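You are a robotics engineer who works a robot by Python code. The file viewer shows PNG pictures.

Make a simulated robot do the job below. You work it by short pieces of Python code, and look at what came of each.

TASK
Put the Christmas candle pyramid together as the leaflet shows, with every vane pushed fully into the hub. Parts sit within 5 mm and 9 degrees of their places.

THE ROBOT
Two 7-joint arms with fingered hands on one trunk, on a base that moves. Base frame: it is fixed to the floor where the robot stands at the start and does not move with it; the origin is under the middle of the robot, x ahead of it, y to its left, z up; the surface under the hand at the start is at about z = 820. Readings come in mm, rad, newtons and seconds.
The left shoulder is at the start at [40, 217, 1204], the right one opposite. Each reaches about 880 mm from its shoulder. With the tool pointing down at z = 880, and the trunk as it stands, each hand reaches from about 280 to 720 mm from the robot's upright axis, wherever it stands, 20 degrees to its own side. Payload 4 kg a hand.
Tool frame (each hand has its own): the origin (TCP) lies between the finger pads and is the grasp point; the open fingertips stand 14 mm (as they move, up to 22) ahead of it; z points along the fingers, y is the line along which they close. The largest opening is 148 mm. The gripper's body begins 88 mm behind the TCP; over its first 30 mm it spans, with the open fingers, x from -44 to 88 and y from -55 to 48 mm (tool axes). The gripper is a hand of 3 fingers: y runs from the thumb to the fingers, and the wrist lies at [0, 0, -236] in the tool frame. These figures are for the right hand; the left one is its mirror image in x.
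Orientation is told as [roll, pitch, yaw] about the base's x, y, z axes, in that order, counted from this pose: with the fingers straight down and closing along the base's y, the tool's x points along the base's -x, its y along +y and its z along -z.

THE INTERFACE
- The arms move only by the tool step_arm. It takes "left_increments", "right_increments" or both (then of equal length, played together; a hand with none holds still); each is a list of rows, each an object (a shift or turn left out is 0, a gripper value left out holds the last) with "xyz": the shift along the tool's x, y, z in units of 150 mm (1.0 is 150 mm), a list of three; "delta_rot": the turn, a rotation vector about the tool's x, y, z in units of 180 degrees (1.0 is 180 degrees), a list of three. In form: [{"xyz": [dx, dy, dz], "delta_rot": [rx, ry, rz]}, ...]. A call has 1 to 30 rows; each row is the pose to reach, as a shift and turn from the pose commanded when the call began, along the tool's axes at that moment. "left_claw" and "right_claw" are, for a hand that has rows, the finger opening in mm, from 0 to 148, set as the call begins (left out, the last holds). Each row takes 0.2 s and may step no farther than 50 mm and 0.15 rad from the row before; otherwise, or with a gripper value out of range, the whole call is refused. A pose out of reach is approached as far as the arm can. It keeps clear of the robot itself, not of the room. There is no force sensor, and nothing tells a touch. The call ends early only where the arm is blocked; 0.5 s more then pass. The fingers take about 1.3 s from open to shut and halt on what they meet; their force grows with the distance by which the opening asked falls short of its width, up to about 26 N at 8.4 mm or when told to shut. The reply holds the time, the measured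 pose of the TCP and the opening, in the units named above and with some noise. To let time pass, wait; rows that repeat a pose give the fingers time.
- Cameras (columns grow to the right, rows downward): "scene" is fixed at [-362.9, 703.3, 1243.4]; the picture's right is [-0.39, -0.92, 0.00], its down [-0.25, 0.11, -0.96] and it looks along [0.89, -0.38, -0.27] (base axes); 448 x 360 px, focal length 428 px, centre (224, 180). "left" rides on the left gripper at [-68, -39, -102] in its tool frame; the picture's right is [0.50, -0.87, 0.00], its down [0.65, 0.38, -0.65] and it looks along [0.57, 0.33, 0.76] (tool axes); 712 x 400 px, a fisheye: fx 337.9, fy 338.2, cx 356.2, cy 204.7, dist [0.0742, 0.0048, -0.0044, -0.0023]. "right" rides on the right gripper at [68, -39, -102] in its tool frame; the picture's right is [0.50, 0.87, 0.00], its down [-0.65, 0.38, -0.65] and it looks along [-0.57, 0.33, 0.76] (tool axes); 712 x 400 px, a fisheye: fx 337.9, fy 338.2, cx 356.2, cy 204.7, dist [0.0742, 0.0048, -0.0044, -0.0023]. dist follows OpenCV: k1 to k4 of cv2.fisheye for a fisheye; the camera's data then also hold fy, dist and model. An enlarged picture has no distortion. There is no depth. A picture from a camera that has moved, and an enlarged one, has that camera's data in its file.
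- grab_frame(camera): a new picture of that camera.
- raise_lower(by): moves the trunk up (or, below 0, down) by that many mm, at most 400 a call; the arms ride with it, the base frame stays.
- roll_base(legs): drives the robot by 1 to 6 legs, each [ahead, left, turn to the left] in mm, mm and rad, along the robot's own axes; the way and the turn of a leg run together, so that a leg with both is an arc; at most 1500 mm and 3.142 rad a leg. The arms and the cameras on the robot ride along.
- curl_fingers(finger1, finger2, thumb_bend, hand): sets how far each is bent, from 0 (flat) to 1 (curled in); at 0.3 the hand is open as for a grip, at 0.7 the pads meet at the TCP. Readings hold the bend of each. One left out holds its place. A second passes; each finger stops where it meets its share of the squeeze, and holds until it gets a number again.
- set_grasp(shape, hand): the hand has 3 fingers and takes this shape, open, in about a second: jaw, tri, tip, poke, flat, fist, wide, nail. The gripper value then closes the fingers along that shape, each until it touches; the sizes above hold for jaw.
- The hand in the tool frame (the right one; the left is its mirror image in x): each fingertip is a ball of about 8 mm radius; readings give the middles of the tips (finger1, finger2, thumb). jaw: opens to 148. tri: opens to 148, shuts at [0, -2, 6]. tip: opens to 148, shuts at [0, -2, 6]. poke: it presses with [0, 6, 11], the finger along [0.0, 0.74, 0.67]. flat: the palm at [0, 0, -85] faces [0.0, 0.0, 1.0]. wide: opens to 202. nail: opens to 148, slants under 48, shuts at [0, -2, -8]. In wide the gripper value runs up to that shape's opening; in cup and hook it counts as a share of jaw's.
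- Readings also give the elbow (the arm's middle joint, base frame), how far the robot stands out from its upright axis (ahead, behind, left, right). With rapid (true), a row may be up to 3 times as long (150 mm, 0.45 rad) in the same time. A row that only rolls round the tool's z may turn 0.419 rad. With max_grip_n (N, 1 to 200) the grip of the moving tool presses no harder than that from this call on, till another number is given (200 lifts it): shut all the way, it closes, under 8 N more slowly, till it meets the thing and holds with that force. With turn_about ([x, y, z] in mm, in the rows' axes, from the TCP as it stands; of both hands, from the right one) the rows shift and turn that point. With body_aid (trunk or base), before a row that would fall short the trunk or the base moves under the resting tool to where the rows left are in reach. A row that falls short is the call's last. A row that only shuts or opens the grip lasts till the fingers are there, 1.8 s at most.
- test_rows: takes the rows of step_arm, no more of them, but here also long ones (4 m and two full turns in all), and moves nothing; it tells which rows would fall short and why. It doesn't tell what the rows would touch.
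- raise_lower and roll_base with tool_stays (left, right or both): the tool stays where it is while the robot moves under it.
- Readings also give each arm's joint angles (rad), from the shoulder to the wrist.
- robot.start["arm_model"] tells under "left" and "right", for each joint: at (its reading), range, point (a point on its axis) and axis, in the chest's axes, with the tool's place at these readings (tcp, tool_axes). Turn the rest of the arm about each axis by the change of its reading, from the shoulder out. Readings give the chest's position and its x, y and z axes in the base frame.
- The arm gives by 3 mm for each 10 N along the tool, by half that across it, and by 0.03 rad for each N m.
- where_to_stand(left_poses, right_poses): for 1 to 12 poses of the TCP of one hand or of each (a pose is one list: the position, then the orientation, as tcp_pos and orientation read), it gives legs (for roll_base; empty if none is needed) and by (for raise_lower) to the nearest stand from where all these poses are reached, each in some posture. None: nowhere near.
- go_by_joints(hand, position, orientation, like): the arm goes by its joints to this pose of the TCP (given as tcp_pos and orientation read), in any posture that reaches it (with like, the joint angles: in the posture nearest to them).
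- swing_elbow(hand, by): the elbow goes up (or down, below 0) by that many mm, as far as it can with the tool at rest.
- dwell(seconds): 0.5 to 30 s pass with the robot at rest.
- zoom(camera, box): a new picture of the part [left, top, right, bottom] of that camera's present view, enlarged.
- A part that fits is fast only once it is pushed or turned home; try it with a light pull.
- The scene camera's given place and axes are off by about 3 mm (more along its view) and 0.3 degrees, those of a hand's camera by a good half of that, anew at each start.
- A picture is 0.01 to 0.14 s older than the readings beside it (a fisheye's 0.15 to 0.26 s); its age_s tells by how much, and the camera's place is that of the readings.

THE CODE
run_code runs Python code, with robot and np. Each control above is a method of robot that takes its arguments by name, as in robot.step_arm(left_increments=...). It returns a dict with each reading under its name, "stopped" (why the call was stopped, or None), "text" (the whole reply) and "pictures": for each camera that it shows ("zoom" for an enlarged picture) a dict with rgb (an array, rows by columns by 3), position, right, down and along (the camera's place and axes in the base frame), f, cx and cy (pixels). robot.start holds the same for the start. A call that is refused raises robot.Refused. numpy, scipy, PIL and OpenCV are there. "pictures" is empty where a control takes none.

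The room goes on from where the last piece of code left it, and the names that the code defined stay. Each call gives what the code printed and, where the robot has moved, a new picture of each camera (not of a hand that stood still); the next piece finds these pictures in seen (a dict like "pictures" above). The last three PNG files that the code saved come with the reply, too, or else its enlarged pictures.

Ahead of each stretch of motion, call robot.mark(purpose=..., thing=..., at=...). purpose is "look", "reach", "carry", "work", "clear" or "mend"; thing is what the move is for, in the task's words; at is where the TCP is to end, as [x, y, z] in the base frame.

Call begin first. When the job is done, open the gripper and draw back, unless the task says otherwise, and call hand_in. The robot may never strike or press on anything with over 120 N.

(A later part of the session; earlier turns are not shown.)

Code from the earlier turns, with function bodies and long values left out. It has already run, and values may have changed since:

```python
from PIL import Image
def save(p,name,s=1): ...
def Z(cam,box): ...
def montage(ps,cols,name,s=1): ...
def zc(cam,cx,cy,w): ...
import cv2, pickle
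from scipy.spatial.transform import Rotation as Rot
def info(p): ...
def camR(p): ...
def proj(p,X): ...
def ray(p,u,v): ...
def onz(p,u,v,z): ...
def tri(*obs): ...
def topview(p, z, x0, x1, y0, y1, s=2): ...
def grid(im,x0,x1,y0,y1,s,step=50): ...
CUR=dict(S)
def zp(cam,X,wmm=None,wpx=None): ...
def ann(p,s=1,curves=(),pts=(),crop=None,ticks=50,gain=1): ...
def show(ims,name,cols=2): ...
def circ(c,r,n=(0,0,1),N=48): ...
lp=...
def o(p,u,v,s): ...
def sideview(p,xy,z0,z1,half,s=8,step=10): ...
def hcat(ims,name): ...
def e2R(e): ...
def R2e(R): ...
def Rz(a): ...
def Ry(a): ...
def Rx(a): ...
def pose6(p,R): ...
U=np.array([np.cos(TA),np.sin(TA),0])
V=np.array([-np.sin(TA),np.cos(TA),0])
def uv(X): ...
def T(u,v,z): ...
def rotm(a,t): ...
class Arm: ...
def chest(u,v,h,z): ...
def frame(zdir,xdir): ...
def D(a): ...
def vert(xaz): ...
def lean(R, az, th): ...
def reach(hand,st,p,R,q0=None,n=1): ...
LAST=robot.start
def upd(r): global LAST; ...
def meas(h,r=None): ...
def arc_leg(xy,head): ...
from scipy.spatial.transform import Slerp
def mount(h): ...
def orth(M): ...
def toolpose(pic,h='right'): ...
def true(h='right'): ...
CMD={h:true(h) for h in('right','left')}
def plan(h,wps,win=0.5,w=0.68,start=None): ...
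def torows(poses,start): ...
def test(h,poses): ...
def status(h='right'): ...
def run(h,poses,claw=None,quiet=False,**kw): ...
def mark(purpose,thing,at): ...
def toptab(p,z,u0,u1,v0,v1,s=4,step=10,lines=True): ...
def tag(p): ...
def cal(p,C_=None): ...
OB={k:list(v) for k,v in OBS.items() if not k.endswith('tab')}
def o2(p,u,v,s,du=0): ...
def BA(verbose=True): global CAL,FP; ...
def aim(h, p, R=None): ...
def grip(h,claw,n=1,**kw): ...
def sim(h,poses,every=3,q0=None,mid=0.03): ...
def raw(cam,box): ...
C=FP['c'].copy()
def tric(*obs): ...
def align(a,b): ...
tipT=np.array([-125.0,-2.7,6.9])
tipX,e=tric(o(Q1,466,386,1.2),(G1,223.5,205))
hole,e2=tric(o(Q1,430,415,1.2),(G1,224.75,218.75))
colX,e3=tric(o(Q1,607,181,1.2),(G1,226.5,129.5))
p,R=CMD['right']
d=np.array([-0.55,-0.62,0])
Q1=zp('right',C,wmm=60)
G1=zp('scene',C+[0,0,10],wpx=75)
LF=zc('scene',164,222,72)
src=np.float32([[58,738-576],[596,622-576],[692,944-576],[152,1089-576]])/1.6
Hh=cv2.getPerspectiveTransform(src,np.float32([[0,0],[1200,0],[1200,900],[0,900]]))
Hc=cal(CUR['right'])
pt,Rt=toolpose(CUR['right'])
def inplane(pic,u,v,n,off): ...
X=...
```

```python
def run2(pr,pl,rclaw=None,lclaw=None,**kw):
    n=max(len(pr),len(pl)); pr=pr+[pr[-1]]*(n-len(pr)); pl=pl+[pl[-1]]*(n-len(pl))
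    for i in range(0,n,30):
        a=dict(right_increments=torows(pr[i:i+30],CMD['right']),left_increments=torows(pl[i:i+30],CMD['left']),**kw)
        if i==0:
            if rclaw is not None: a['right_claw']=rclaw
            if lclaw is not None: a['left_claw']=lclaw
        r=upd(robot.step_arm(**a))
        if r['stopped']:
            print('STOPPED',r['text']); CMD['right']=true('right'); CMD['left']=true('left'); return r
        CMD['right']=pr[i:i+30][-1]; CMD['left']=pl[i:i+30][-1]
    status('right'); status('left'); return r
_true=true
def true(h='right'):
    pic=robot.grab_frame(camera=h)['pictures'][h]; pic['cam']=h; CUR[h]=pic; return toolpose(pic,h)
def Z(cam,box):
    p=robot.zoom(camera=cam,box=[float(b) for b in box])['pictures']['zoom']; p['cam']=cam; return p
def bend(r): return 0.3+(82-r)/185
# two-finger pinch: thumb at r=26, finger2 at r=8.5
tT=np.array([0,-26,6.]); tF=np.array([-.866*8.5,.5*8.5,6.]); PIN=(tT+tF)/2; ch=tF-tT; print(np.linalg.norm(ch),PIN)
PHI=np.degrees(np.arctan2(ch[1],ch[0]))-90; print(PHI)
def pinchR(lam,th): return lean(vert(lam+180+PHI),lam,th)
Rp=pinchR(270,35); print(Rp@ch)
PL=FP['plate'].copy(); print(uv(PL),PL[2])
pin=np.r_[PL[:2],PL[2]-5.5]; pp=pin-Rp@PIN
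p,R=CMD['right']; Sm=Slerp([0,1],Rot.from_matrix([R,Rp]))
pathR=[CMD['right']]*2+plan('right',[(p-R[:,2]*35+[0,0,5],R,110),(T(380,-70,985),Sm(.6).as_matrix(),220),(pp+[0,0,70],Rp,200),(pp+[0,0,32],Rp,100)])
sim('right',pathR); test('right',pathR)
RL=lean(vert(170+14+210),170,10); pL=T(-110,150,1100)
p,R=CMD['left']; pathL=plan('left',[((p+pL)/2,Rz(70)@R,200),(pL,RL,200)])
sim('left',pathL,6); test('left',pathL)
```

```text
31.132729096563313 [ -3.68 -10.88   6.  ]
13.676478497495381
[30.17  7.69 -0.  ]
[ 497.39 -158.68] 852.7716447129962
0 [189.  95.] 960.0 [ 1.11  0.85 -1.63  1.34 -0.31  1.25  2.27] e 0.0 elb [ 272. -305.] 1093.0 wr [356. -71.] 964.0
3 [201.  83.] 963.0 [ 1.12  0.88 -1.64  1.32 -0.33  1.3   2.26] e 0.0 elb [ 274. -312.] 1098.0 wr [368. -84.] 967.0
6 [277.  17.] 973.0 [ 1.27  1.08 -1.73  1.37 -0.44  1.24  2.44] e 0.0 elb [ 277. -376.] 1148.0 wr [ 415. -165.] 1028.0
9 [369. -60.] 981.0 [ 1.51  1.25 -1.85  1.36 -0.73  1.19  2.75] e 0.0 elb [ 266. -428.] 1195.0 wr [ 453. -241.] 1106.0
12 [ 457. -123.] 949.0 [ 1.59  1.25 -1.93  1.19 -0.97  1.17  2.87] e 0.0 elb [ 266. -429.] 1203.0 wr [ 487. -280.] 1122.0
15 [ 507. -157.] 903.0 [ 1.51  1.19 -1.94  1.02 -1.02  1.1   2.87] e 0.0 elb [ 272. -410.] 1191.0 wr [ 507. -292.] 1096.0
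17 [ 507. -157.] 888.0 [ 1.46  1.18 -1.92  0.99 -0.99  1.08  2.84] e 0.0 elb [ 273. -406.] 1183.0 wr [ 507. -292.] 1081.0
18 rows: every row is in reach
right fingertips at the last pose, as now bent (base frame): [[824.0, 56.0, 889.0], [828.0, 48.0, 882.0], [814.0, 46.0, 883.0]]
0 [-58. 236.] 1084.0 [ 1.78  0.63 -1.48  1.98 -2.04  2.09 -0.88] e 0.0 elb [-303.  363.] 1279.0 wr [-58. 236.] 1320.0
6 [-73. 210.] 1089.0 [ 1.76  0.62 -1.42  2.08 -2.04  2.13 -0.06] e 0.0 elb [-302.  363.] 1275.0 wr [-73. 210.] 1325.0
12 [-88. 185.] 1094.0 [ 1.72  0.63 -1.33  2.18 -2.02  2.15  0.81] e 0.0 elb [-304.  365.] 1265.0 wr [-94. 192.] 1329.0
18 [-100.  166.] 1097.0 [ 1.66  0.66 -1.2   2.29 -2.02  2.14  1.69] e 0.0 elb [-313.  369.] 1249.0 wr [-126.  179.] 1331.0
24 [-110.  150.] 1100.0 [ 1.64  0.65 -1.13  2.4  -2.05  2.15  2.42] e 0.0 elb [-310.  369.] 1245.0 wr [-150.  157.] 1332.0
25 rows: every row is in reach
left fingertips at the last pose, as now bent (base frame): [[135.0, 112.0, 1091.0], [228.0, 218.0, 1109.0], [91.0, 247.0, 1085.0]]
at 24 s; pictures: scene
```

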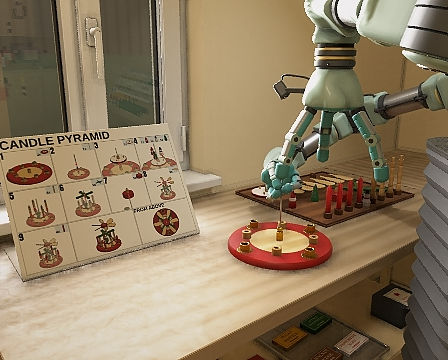

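```python
mark('clear','shaft',CMD['right'][0])
grip('right',48,quiet=True)
mark('reach','turntable plate',pp)
run2(pathR[2:],pathL)
```

```text
t=31.7 right uv=[ 505.55 -156.97] z=887.7 err=[-1.52 -0.27  0.04] rot=[0.2  0.21 0.16] w=47.7 bend=[0.57, 0.57, 0.57] q=[1.457, 1.201, -1.913, 1.023, -0.995, 1.07, 2.85] elbow=[ 271. -414.],1188.7 chest=1213.5 stopped=None
t=31.7 left uv=[-112.19  149.19] z=1101.2 err=[-1.93 -1.32  1.23] rot=[-0.26  0.35  0.05] w=147.8 bend=[0.3, 0.3, 0.3] q=[1.473, 0.567, -0.908, 2.417, -2.264, 2.485, 2.264] elbow=[-285.  364.],1202.5 chest=1213.5 stopped=None
at 32 s; pictures: scene, right, left
```

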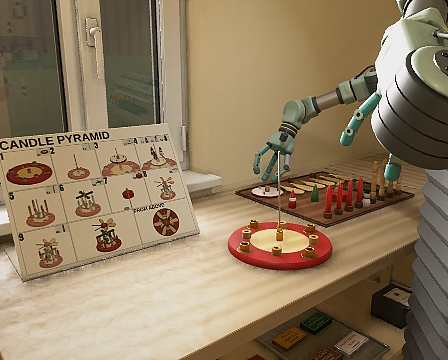

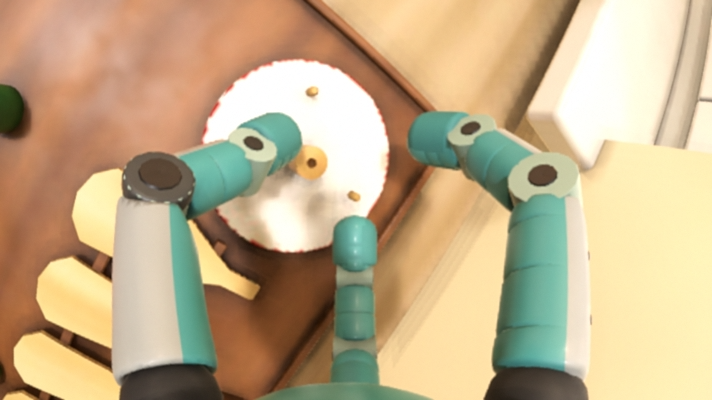

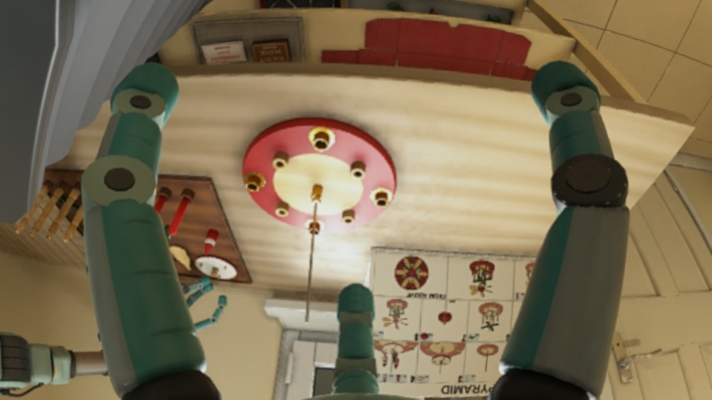

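```python
BL2=Z('left',[235,100,405,270]); P2=Z('right',[230,70,400,240])
ann(cal(BL2),2,pts=[FP[k] for k in lp]).save('a.png')
top=C+[0,0,193]
LT=zp('left',top,wpx=70); ST=zp('scene',top,wpx=75)
show([ann(cal(P2),1.3,pts=[FP[k] for k in('plate','pegA','pegB','pegC')]),ann(cal(LT),1,pts=[top,top-[0,0,30]]),ann(cal(ST),2,pts=[top,top-[0,0,30]])],'b.png')
```

```text
at 32 s; pictures: a.png, b.png
```

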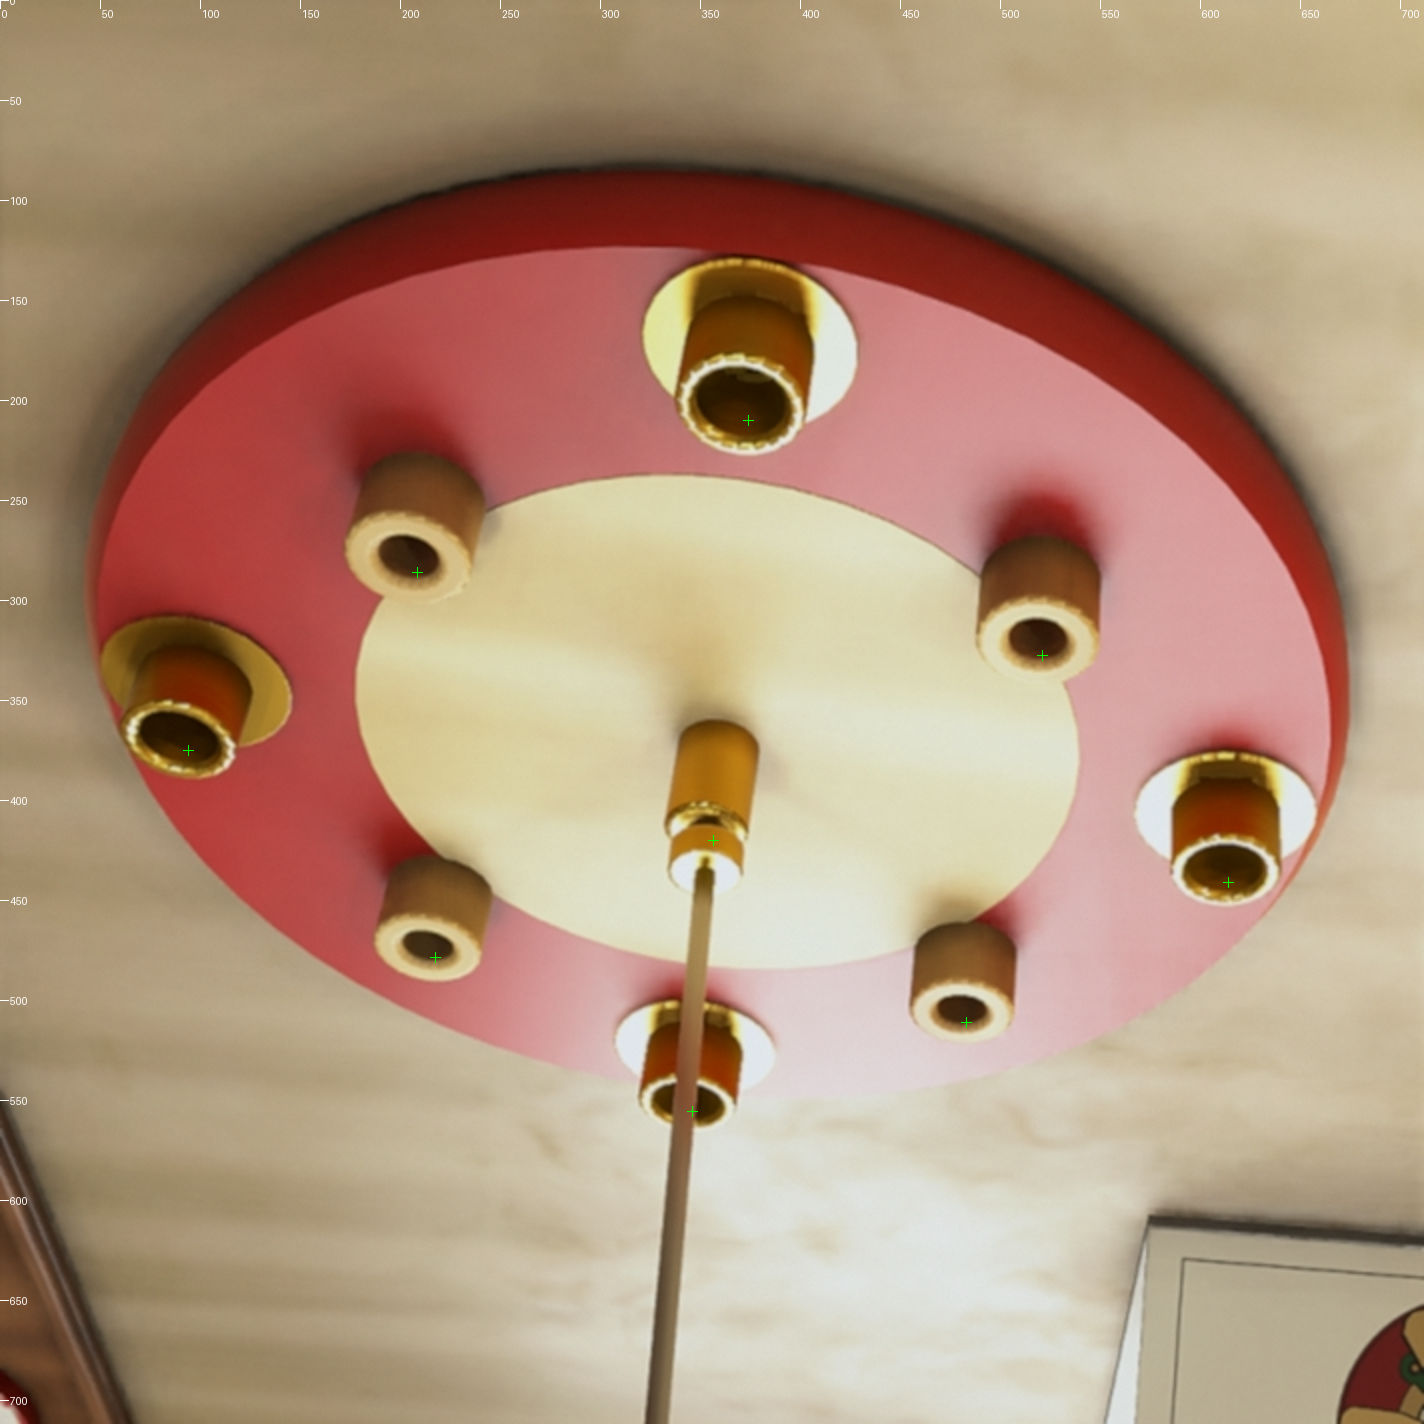

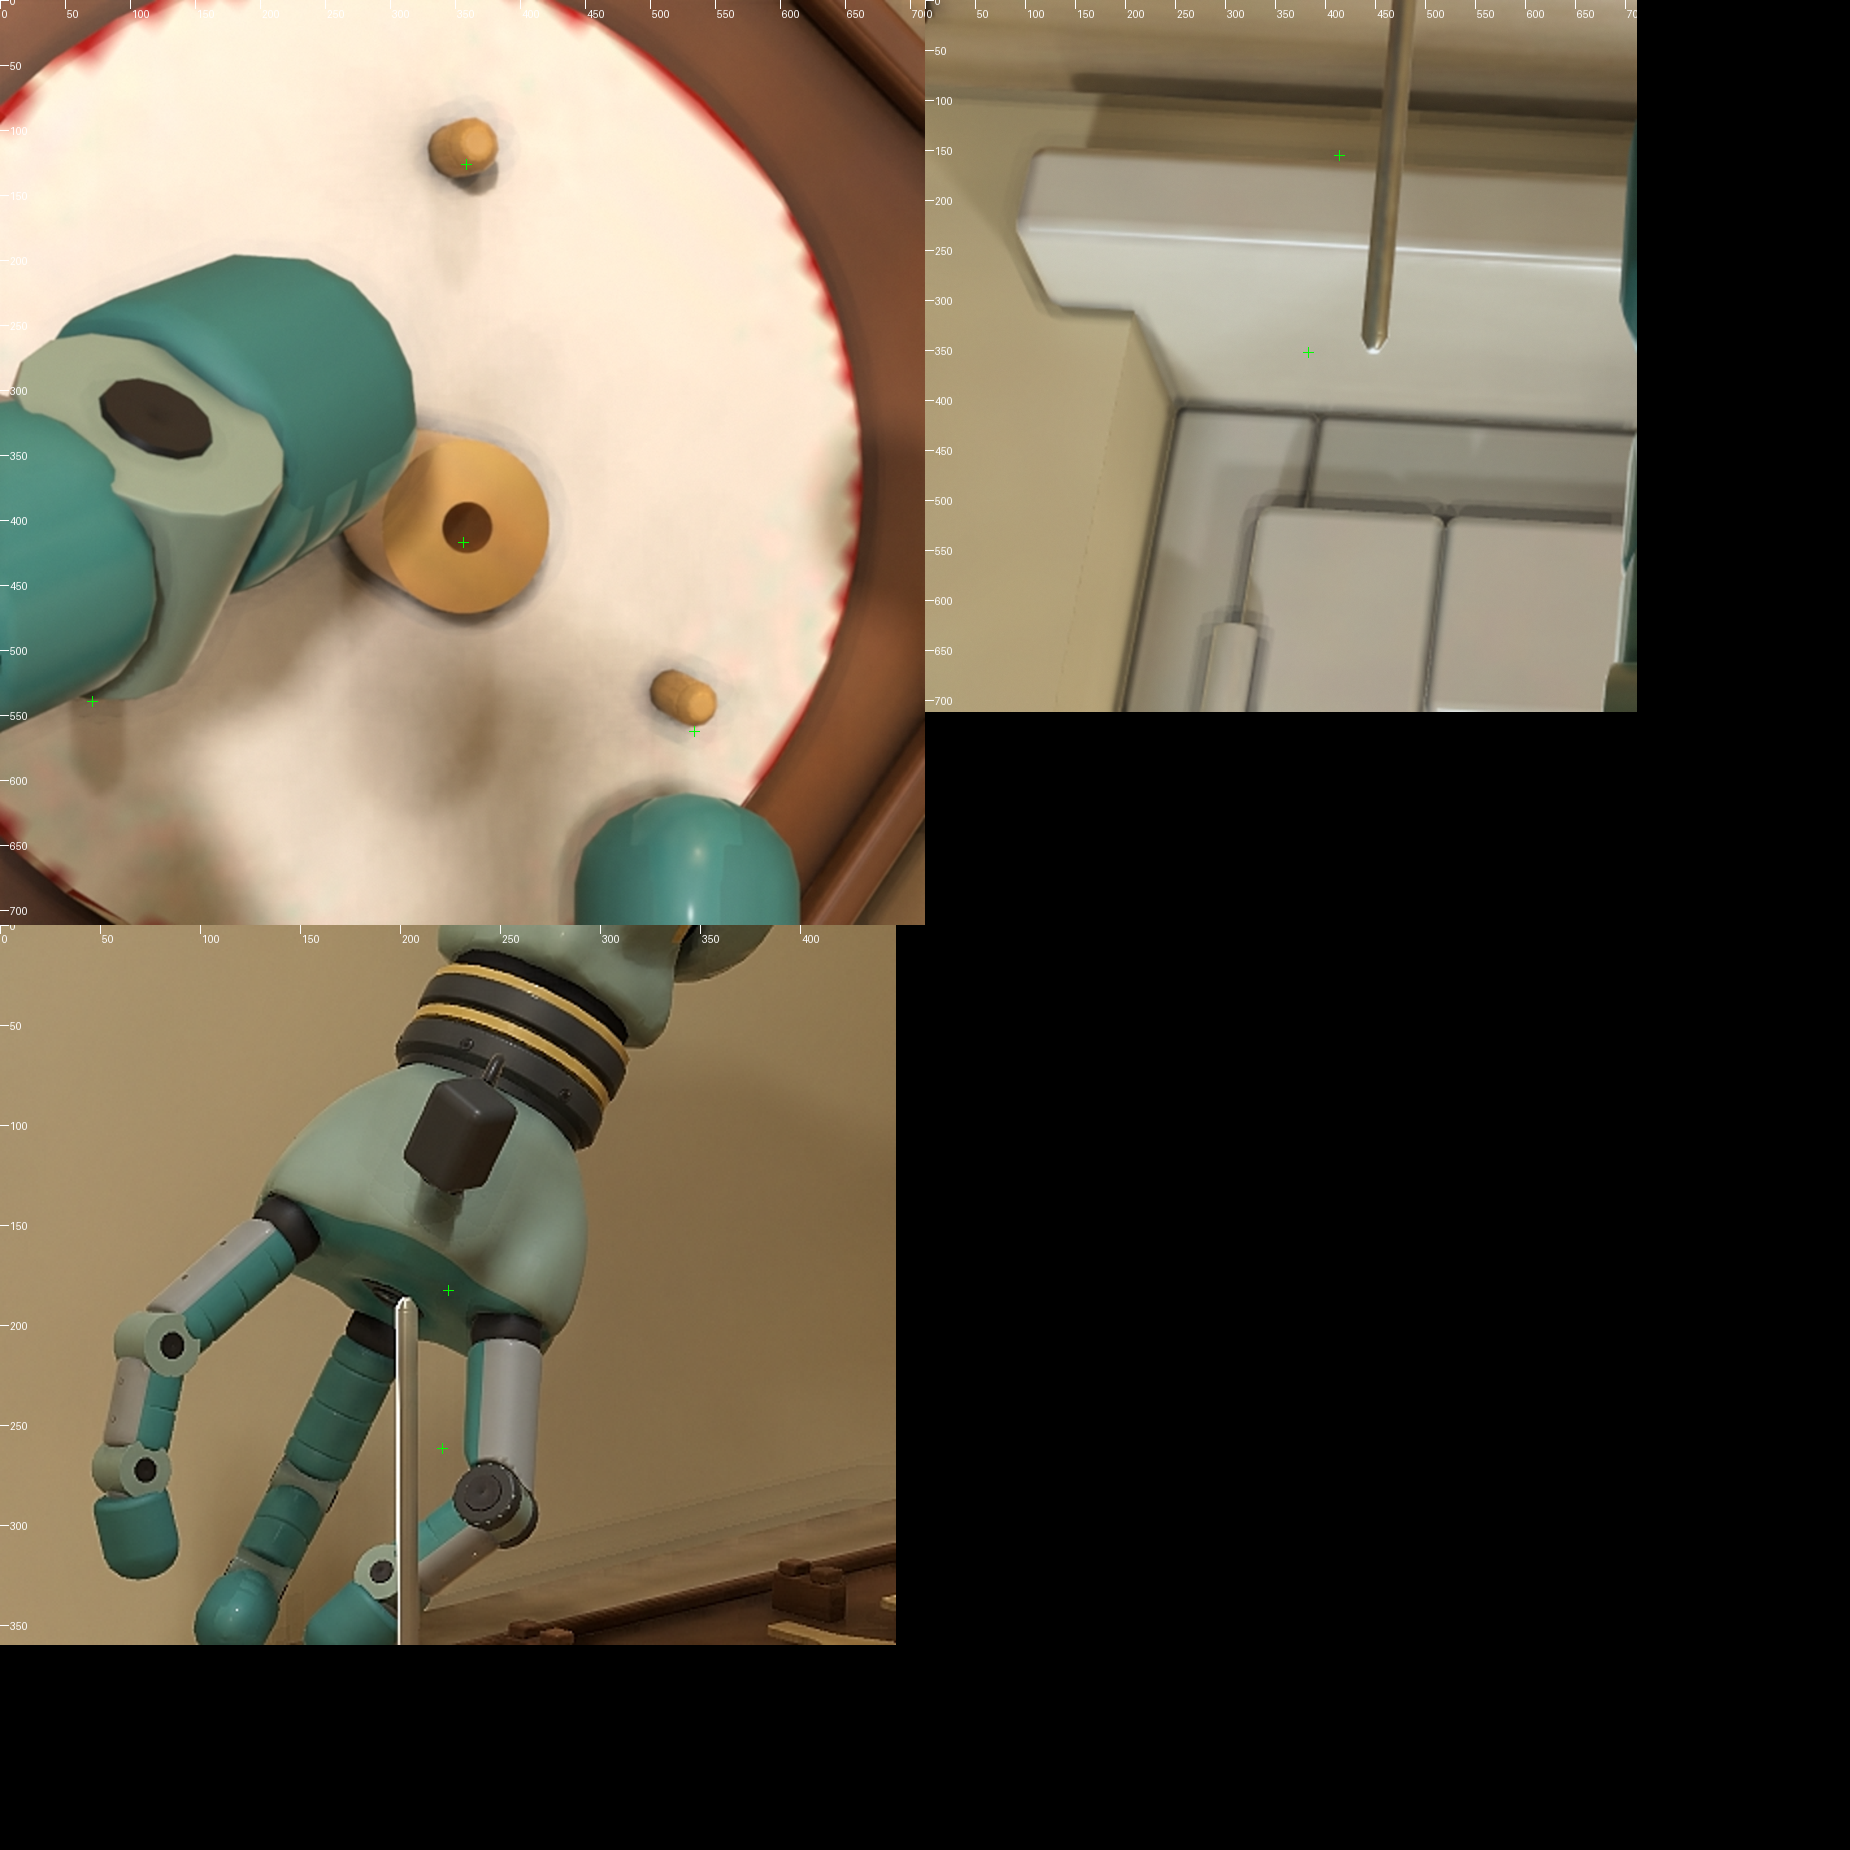

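```python
l2=dict(b2=(742,405),w3=(409,558),b3=(179,740),w0=(428,948),b0=(688,1103),w1=(962,1012),b1=(1225,873),w2=(1038,642))
for k,v in l2.items(): OB[k].append(o(BL2,*v,2))
OB['plate'].append(o(P2,467,527,1.3)); OB['pegA'].append(o(P2,477,144,1.3)); OB['pegB'].append(o(P2,701,705,1.3))
BA()
stop_,e=tric((LT,1374-925,350),o(ST,405,1298-925,2)); print(uv(stop_),stop_[2],e)
```

```text
scene [ 3.14  0.54  2.75  2.42 -2.22  2.16] sd [0.89 1.19 1.83 0.98 0.7  0.92]
left [-0.7  -1.45 -2.93 -1.68 -0.26  0.56] sd [0.67 0.72 0.45 1.51 1.49 1.44]
right [ 0.28 -2.08 -1.69 -4.6  -0.68 -0.97] sd [0.31 0.3  0.28 0.72 0.77 0.81]
cand0 [ 231.28 -138.11] 924.0 [0.1, 0.2]
cand1 [ 231.54 -184.92] 924.0 [0.1, 0.2]
cand2 [ 231.71 -231.9 ] 924.0 [0.3, 0.6]
cand3 [ 231.85 -278.67] 924.0 [0.1, 0.3]
santa [ 351.05 -123.1 ] 884.2 [0.5, 0.6]
snow [ 225.5 -306.3] 879.2 [0.0, 0.0]
hub [ 321.81 -292.99] 882.2 [0.6, 0.9]
post0 [ 231.76 -347.37] 956.5 [0.5, 1.2]
post1 [ 232.02 -394.12] 956.5 [0.2, 0.4]
post2 [ 231.96 -440.78] 956.6 [0.3, 0.5]
shaftTop [ 542.17 -271.4 ] 842.1 [0.3, 0.4]
shaftBot [ 542.85 -486.52] 841.6 [0.9, 2.4, 1.5]
collar [ 542.2  -457.64] 841.6 [0.5, 0.4, 0.4]
pegA [ 478.49 -127.3 ] 845.1 [0.4, 0.7, 6.1, 0.2]
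x_far_l [ 393.16 -372.33] 836.4 [0.5, 1.2, 0.3]
x_far_r [ 393.   -482.36] 836.2 [0.3, 1.0, 0.2]
traycorner [569.05 -82.34] 833.2 [0.5, 0.5]
c [181.18  96.78] 860.5 [0.8, 0.6, 1.1, 3.3, 1.7]
w0 [232.21  37.91] 854.4 [0.3, 0.6, 0.7, 0.4]
w1 [240.56 148.15] 854.4 [0.2, 1.1, 0.3, 0.2]
w2 [130.76 156.28] 854.2 [1.1, 0.5, 0.6, 0.8, 1.8]
w3 [122.18  46.07] 854.3 [0.2, 0.3, 1.1, 1.7]
b0 [280.96  89.58] 854.4 [0.2, 0.6, 0.4, 0.7]
b1 [188.85 196.78] 854.4 [0.6, 0.6, 0.4, 0.6]
b2 [ 81.28 104.57] 854.3 [0.6, 0.5, 2.3, 1.1]
b3 [173.87  -2.69] 854.3 [0.3, 0.4, 0.7, 0.9]
x_near_r [ 283.37 -483.04] 835.6 [0.6, 0.5]
v3tab [ 517.22 -387.64] 837.8 [0.4, 0.7, 0.1]
v2tab [ 516.91 -335.96] 837.8 [0.9, 0.6, 0.2]
v3cl [ 423.76 -368.03] 836.3 [1.5, 0.3]
v3cr [ 424.08 -409.03] 837.6 [0.4, 0.2]
v4cl [ 423.84 -420.12] 836.1 [2.6, 0.5]
v4cr [ 424.12 -461.19] 837.1 [0.6, 0.4]
v3sr [ 467.59 -405.98] 837.3 [0.7, 0.3]
v3sl [ 467.41 -370.4 ] 836.8 [1.9, 0.3]
plate [ 495.71 -156.92] 854.3 [0.2, 2.0, 0.3]
pegB [ 529.8  -156.71] 845.8 [1.6, 5.8, 0.6]
pegC [ 478.2  -188.41] 844.7 [2.0, 0.6]
[181.58 107.49] 1053.8557072014273 [0.33 0.33]
at 32 s; pictures: none, as the robot has not moved
```

```python
def curl(h='right',**kw):
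    r=upd(robot.curl_fingers(hand=h,**kw)); print(r[h+'_bend'],r[h+'_fingertips'],r['stopped']); return r
def tips(h='right'):
    pt,Rt=toolpose(CUR[h],h); return [pt+Rt@np.array(f) for f in LAST[h+'_fingertips']]
PL=onz(cal(P2),467/1.3,527/1.3,853.8); print(uv(PL))
pin=np.r_[PL[:2],PL[2]-5.0]; pp=pin-Rp@PIN
curl(finger2=bend(14)); true()
tp,tR=aim('right',pp,Rp)
run('right',plan('right',[(tp+[0,0,12],tR,70),(tp,tR,35)]),max_grip_n=10)
pt,Rt=true(); print('pin',pt+Rt@PIN-pin)
Q1=zp('right',PL,wmm=70); G1=zp('scene',PL,wpx=75)
pts=tips()+[PL]
show([ann(cal(Q1),1.2,pts=pts),ann(cal(G1),4,pts=pts,crop=(114,70,334,270))],'a.png')
```

```text
[ 495.86 -156.85]
[0.57, 0.66, 0.57] [[27.5, 16.1, 6.3], [-13.4, 8.1, 5.7], [-0.2, -32.8, 5.7]] None
t=35.1 right uv=[ 504.85 -155.91] z=857.4 err=[-2.45 -0.35  0.41] rot=[0.21 0.12 0.16] w=40.3 bend=[0.57, 0.66, 0.57] q=[1.368, 1.164, -1.887, 0.97, -0.934, 1.025, 2.803] elbow=[ 270. -403.],1171.7 chest=1213.5 stopped=None
pin [-0.51 -0.82  0.13]
at 35 s; pictures: scene, right, a.png
```

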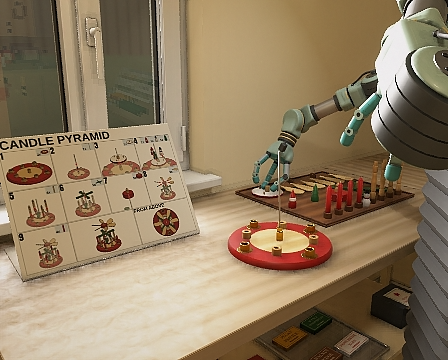

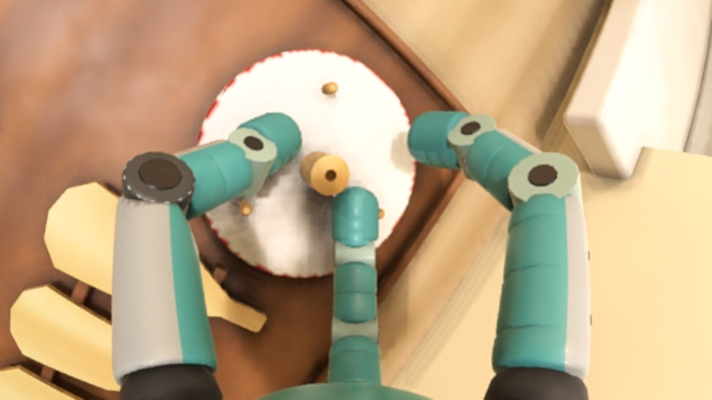

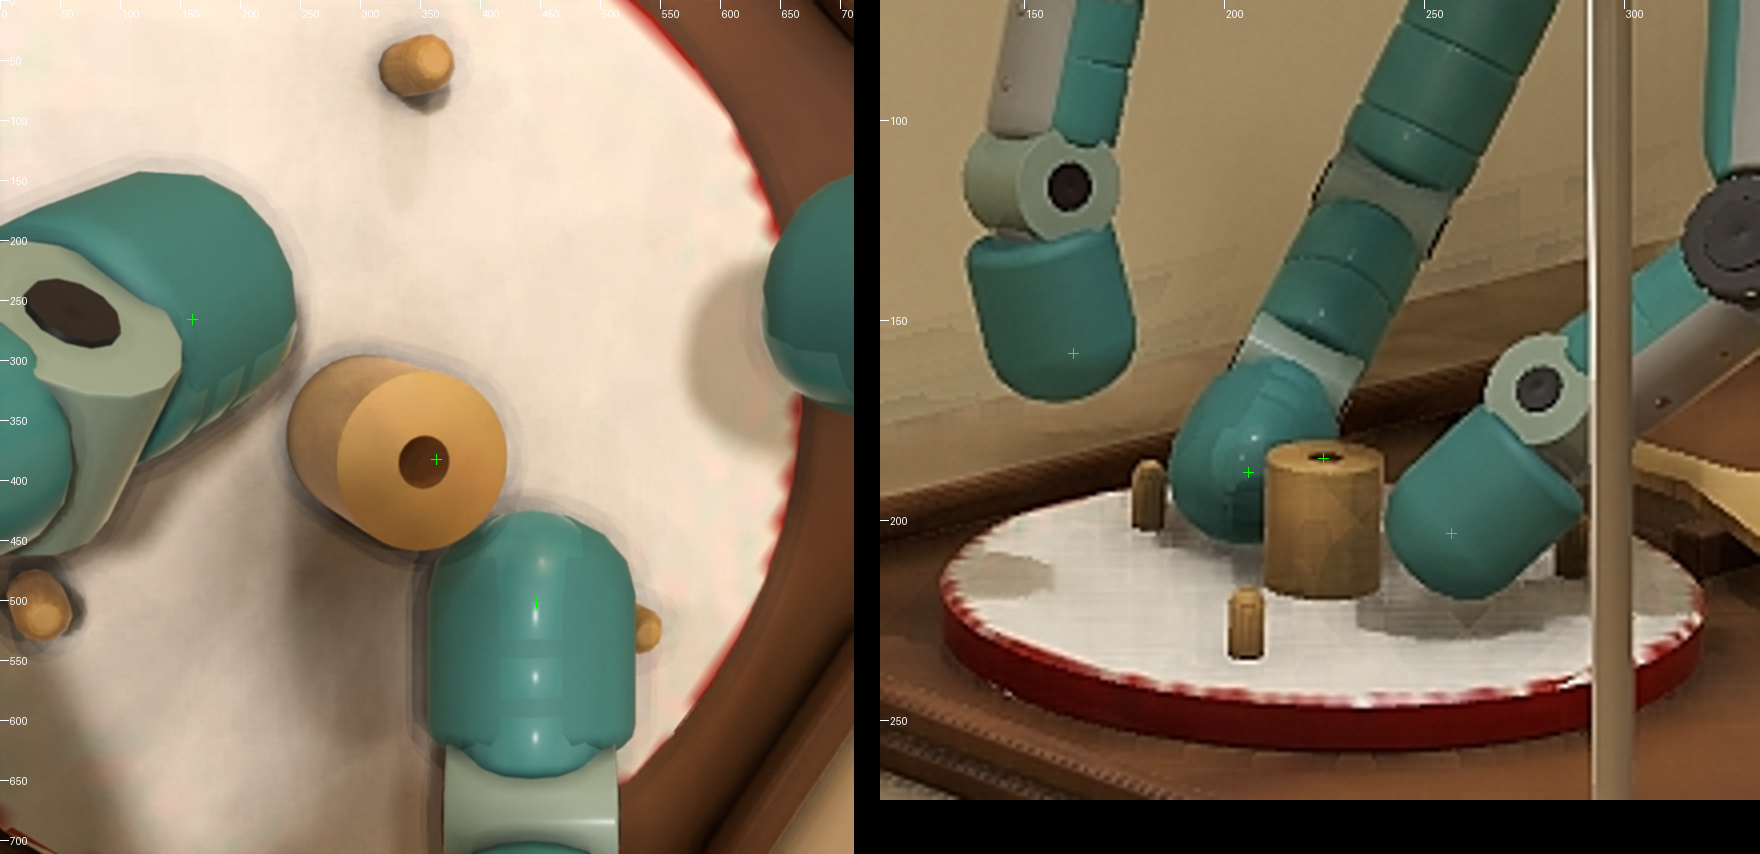

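```python
curl(finger2=0.73,thumb_bend=0.70); pt,Rt=true()
Q1=zp('right',PL,wmm=70); G1=zp('scene',PL,wpx=75)
pts=tips()+[PL]
show([ann(cal(Q1),1.2,pts=pts),ann(cal(G1),4,pts=pts,crop=(114,70,334,270))],'a.png')
```

```text
[0.57, 0.73, 0.67] [[27.5, 16.1, 6.3], [-1.8, 3.1, 2.7], [-0.1, -23.1, 9.9]] None
at 37 s; pictures: scene, right, a.png
```

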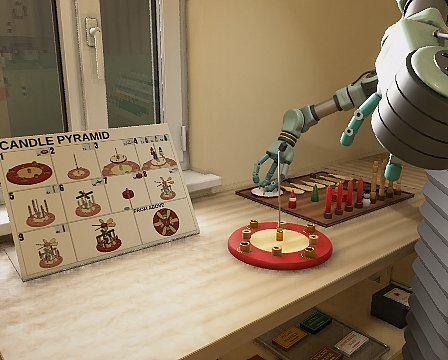

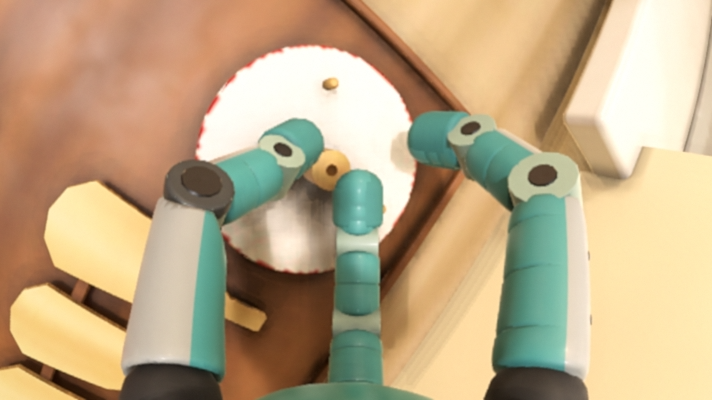

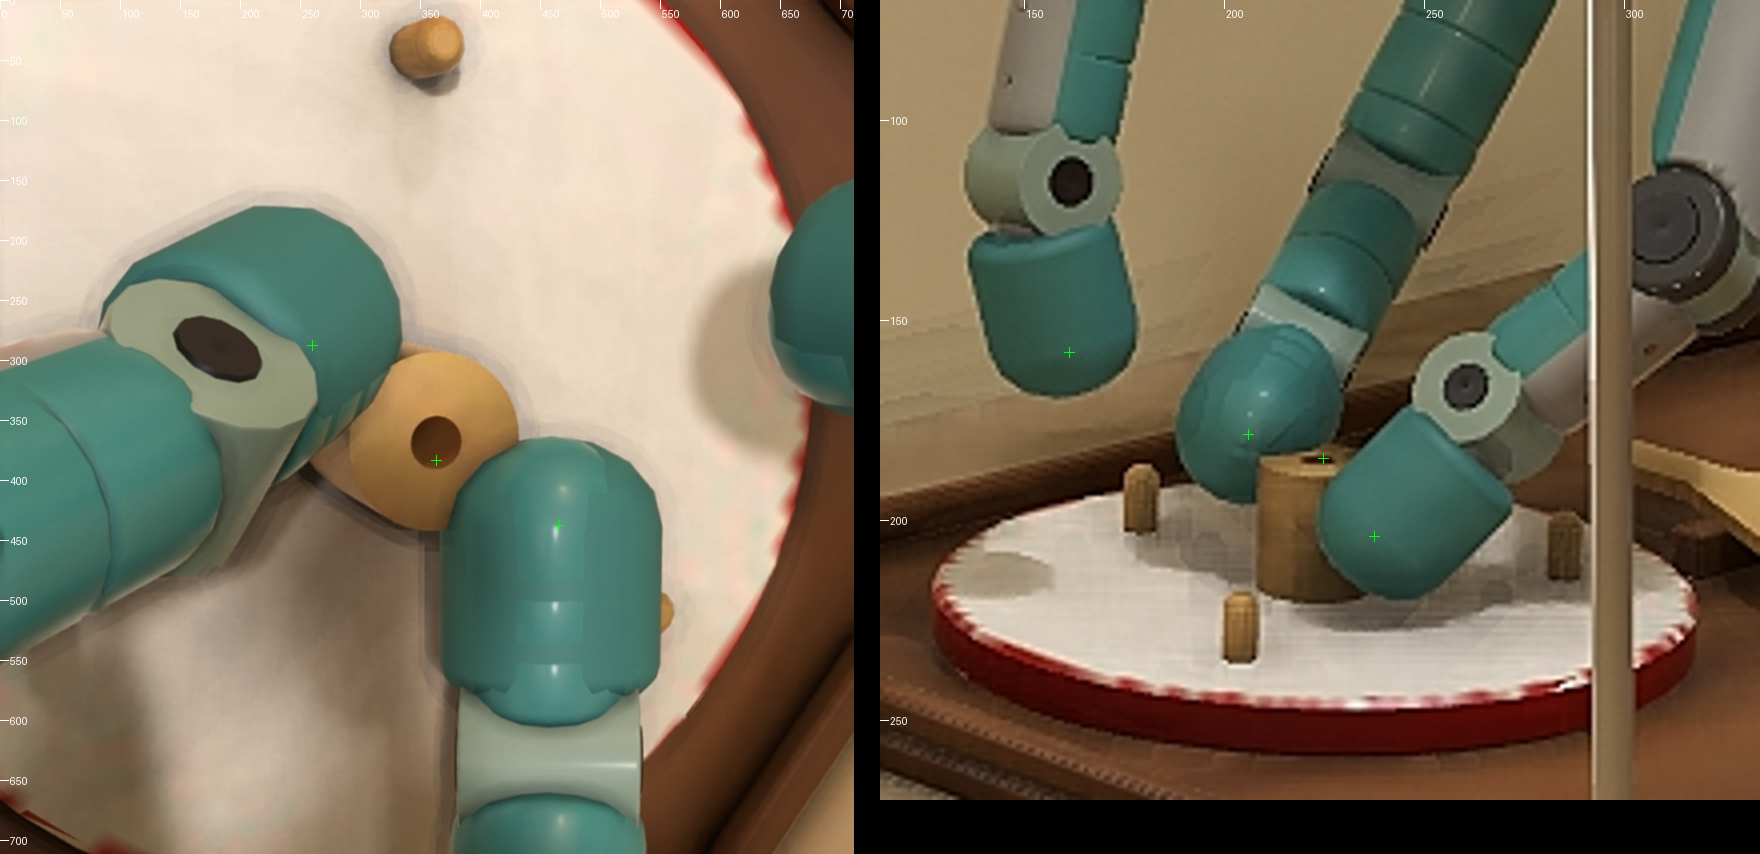

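```python
mark('mend','turntable plate',pp)
curl(finger2=0.69,thumb_bend=0.71); pt,Rt=true()
print([ (uv(t).round(1),t[2].round(1)) for t in tips()])
Q1=zp('right',PL,wmm=70); G1=zp('scene',PL,wpx=75)
pts=tips()+[PL]
show([ann(cal(Q1),1.2,pts=pts),ann(cal(G1),4,pts=pts,crop=(114,70,334,270))],'a.png')
```

```text
[0.57, 0.7, 0.68] [[27.5, 16.1, 6.3], [-4.3, 12.1, 5.5], [-0.4, -12.3, 5.8]] None
[(array([ 514.4, -127.5]), np.float64(871.9)), (array([ 518.1, -154.1]), np.float64(854.4)), (array([ 493.5, -155.5]), np.float64(852.9))]
at 38 s; pictures: scene, right, a.png
```

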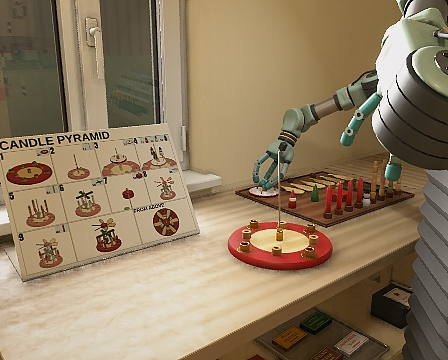

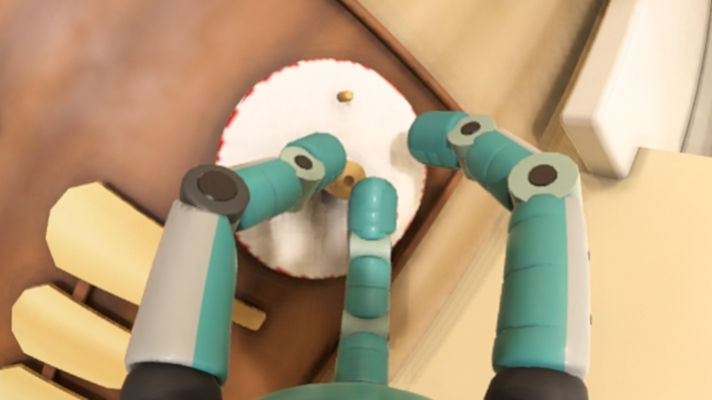

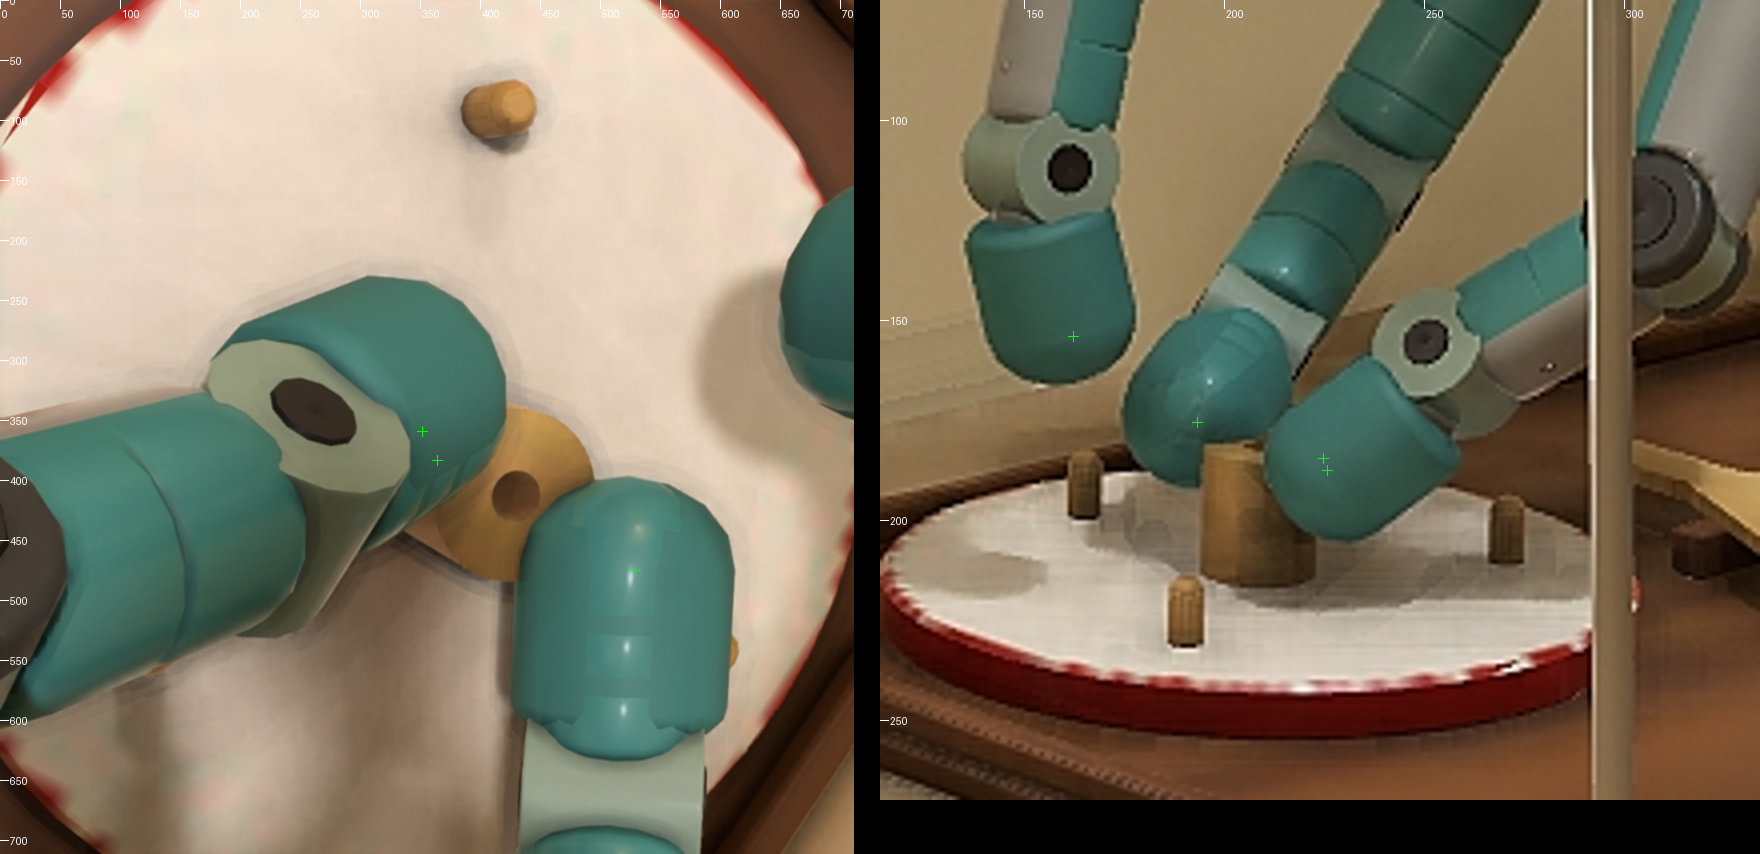

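```python
curl(finger2=0.675,thumb_bend=0.57); pt,Rt=true(); status()
print([ (uv(t).round(1),t[2].round(1)) for t in tips()])
Q1=zp('right',PL,wmm=70); G1=zp('scene',PL,wpx=75)
pts=tips()+[PL]
show([ann(cal(Q1),1.2,pts=pts),ann(cal(G1),4,pts=pts,crop=(114,70,334,270))],'a.png')
```

```text
[0.57, 0.67, 0.57] [[27.5, 16.1, 6.3], [-10.7, 9.0, 6.5], [0.2, -32.4, 6.1]] None
t=38.9 right uv=[ 507.07 -157.08] z=857.1 err=[-0.01 -0.94  0.13] rot=[ 0.24 -0.01  0.24] w=40.3 bend=[0.57, 0.67, 0.57] q=[1.368, 1.162, -1.887, 0.969, -0.935, 1.026, 2.801] elbow=[ 270. -403.],1171.7 chest=1213.0 stopped=None
[(array([ 516.1, -128.4]), np.float64(869.4)), (array([ 518.4, -160.1]), np.float64(847.1)), (array([ 475.6, -159.8]), np.float64(847.7))]
at 39 s; pictures: scene, right, a.png
```

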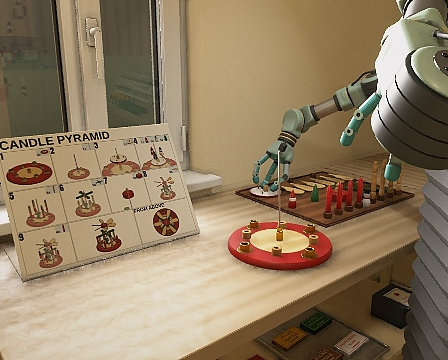

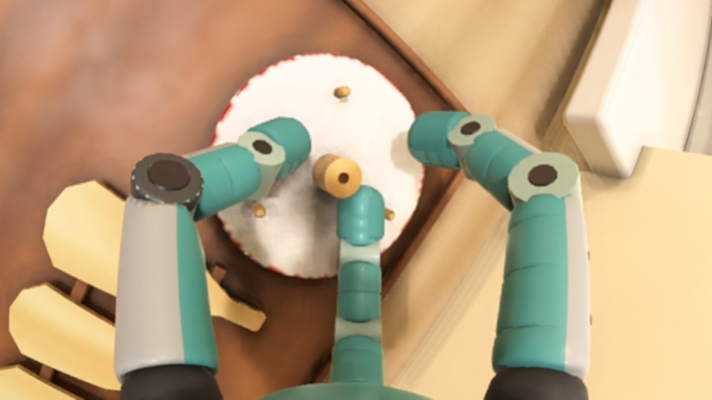

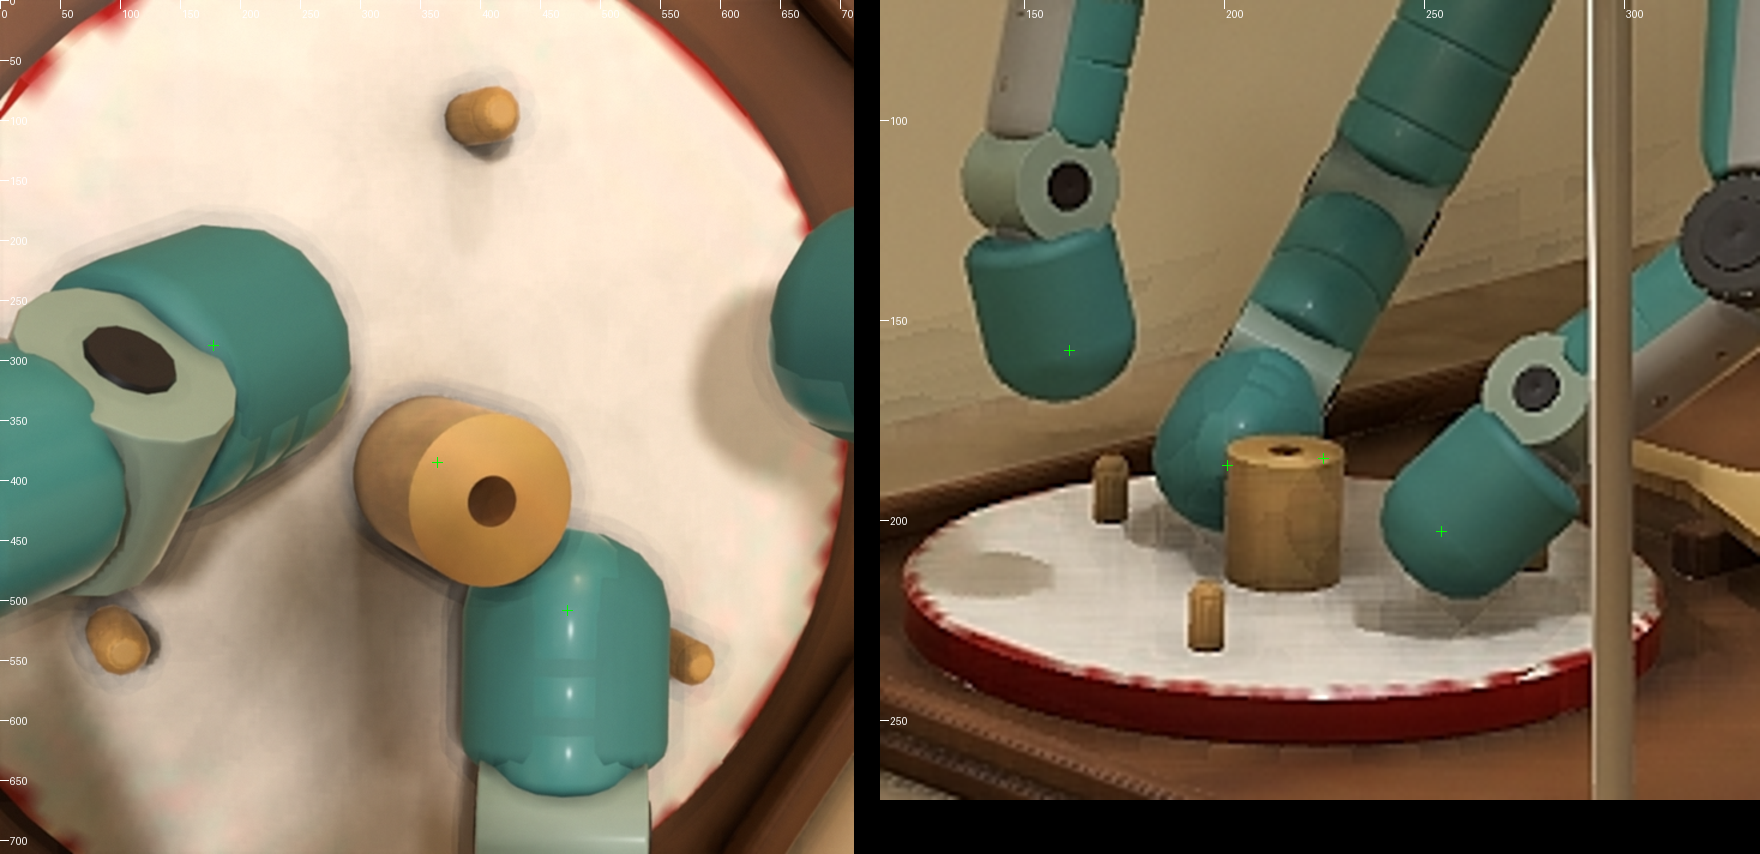

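```python
PLOG=[]
def fused(h='right'):
    p1,R1=toolpose(CUR[h],h); p2,R2=meas(h)
    return (p1+p2)/2,orth(R1+R2)
def status(h='right'):
    true(h); p,R=fused(h); pc,Rc=CMD[h]; PLOG.append((h,LAST['time'],pc.copy(),Rc.copy(),p,R))
    print(f"t={LAST['time']} {h} uv={uv(p)} z={p[2]:.1f} err={p-pc} rot={np.degrees(Rot.from_matrix(R@Rc.T).as_rotvec())} w={LAST[h+'_width']} bend={LAST[h+'_bend']} q={LAST[h+'_joint angles']} elbow={uv(LAST[h+'_elbow']).round()},{LAST[h+'_elbow'][2]} chest={LAST['chest position'][2]} stopped={LAST['stopped']}")
def tips(h='right'):
    pt,Rt=fused(h); return [pt+Rt@np.array(f) for f in LAST[h+'_fingertips']]
p,R=CMD['right']
run('right',plan('right',[(p+[0,0,-1.7]+U*1.0+V*0.7,R,20)],win=.3),max_grip_n=5)
curl(thumb_bend=0.69); status()
print([ (uv(t).round(1),t[2].round(1)) for t in tips()])
Q1=zp('right',PL,wmm=70); G1=zp('scene',PL,wpx=75)
pts=tips()+[PL]
show([ann(cal(Q1),1.2,pts=pts),ann(cal(G1),4,pts=pts,crop=(114,70,334,270))],'a.png')
```

```text
t=40.0 right uv=[ 506.76 -155.55] z=856.6 err=[-1.47 -0.46  1.35] rot=[0.25 0.05 0.17] w=41.4 bend=[0.57, 0.67, 0.56] q=[1.363, 1.157, -1.885, 0.958, -0.93, 1.03, 2.794] elbow=[ 273. -399.],1172.5 chest=1213.0 stopped=None
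[0.57, 0.67, 0.63] [[27.5, 16.1, 6.3], [-12.4, 7.2, 6.0], [0.0, -26.3, 9.3]] None
t=41.4 right uv=[ 506.74 -155.67] z=856.6 err=[-1.46 -0.57  1.3 ] rot=[0.24 0.04 0.17] w=35.3 bend=[0.57, 0.67, 0.63] q=[1.363, 1.157, -1.885, 0.958, -0.93, 1.03, 2.794] elbow=[ 273. -399.],1172.5 chest=1213.0 stopped=None
[(array([ 515.8, -127. ]), np.float64(868.9)), (array([ 516.7, -160.7]), np.float64(845.8)), (array([ 481.2, -155.5]), np.float64(845.3))]
at 41 s; pictures: scene, right, a.png
```

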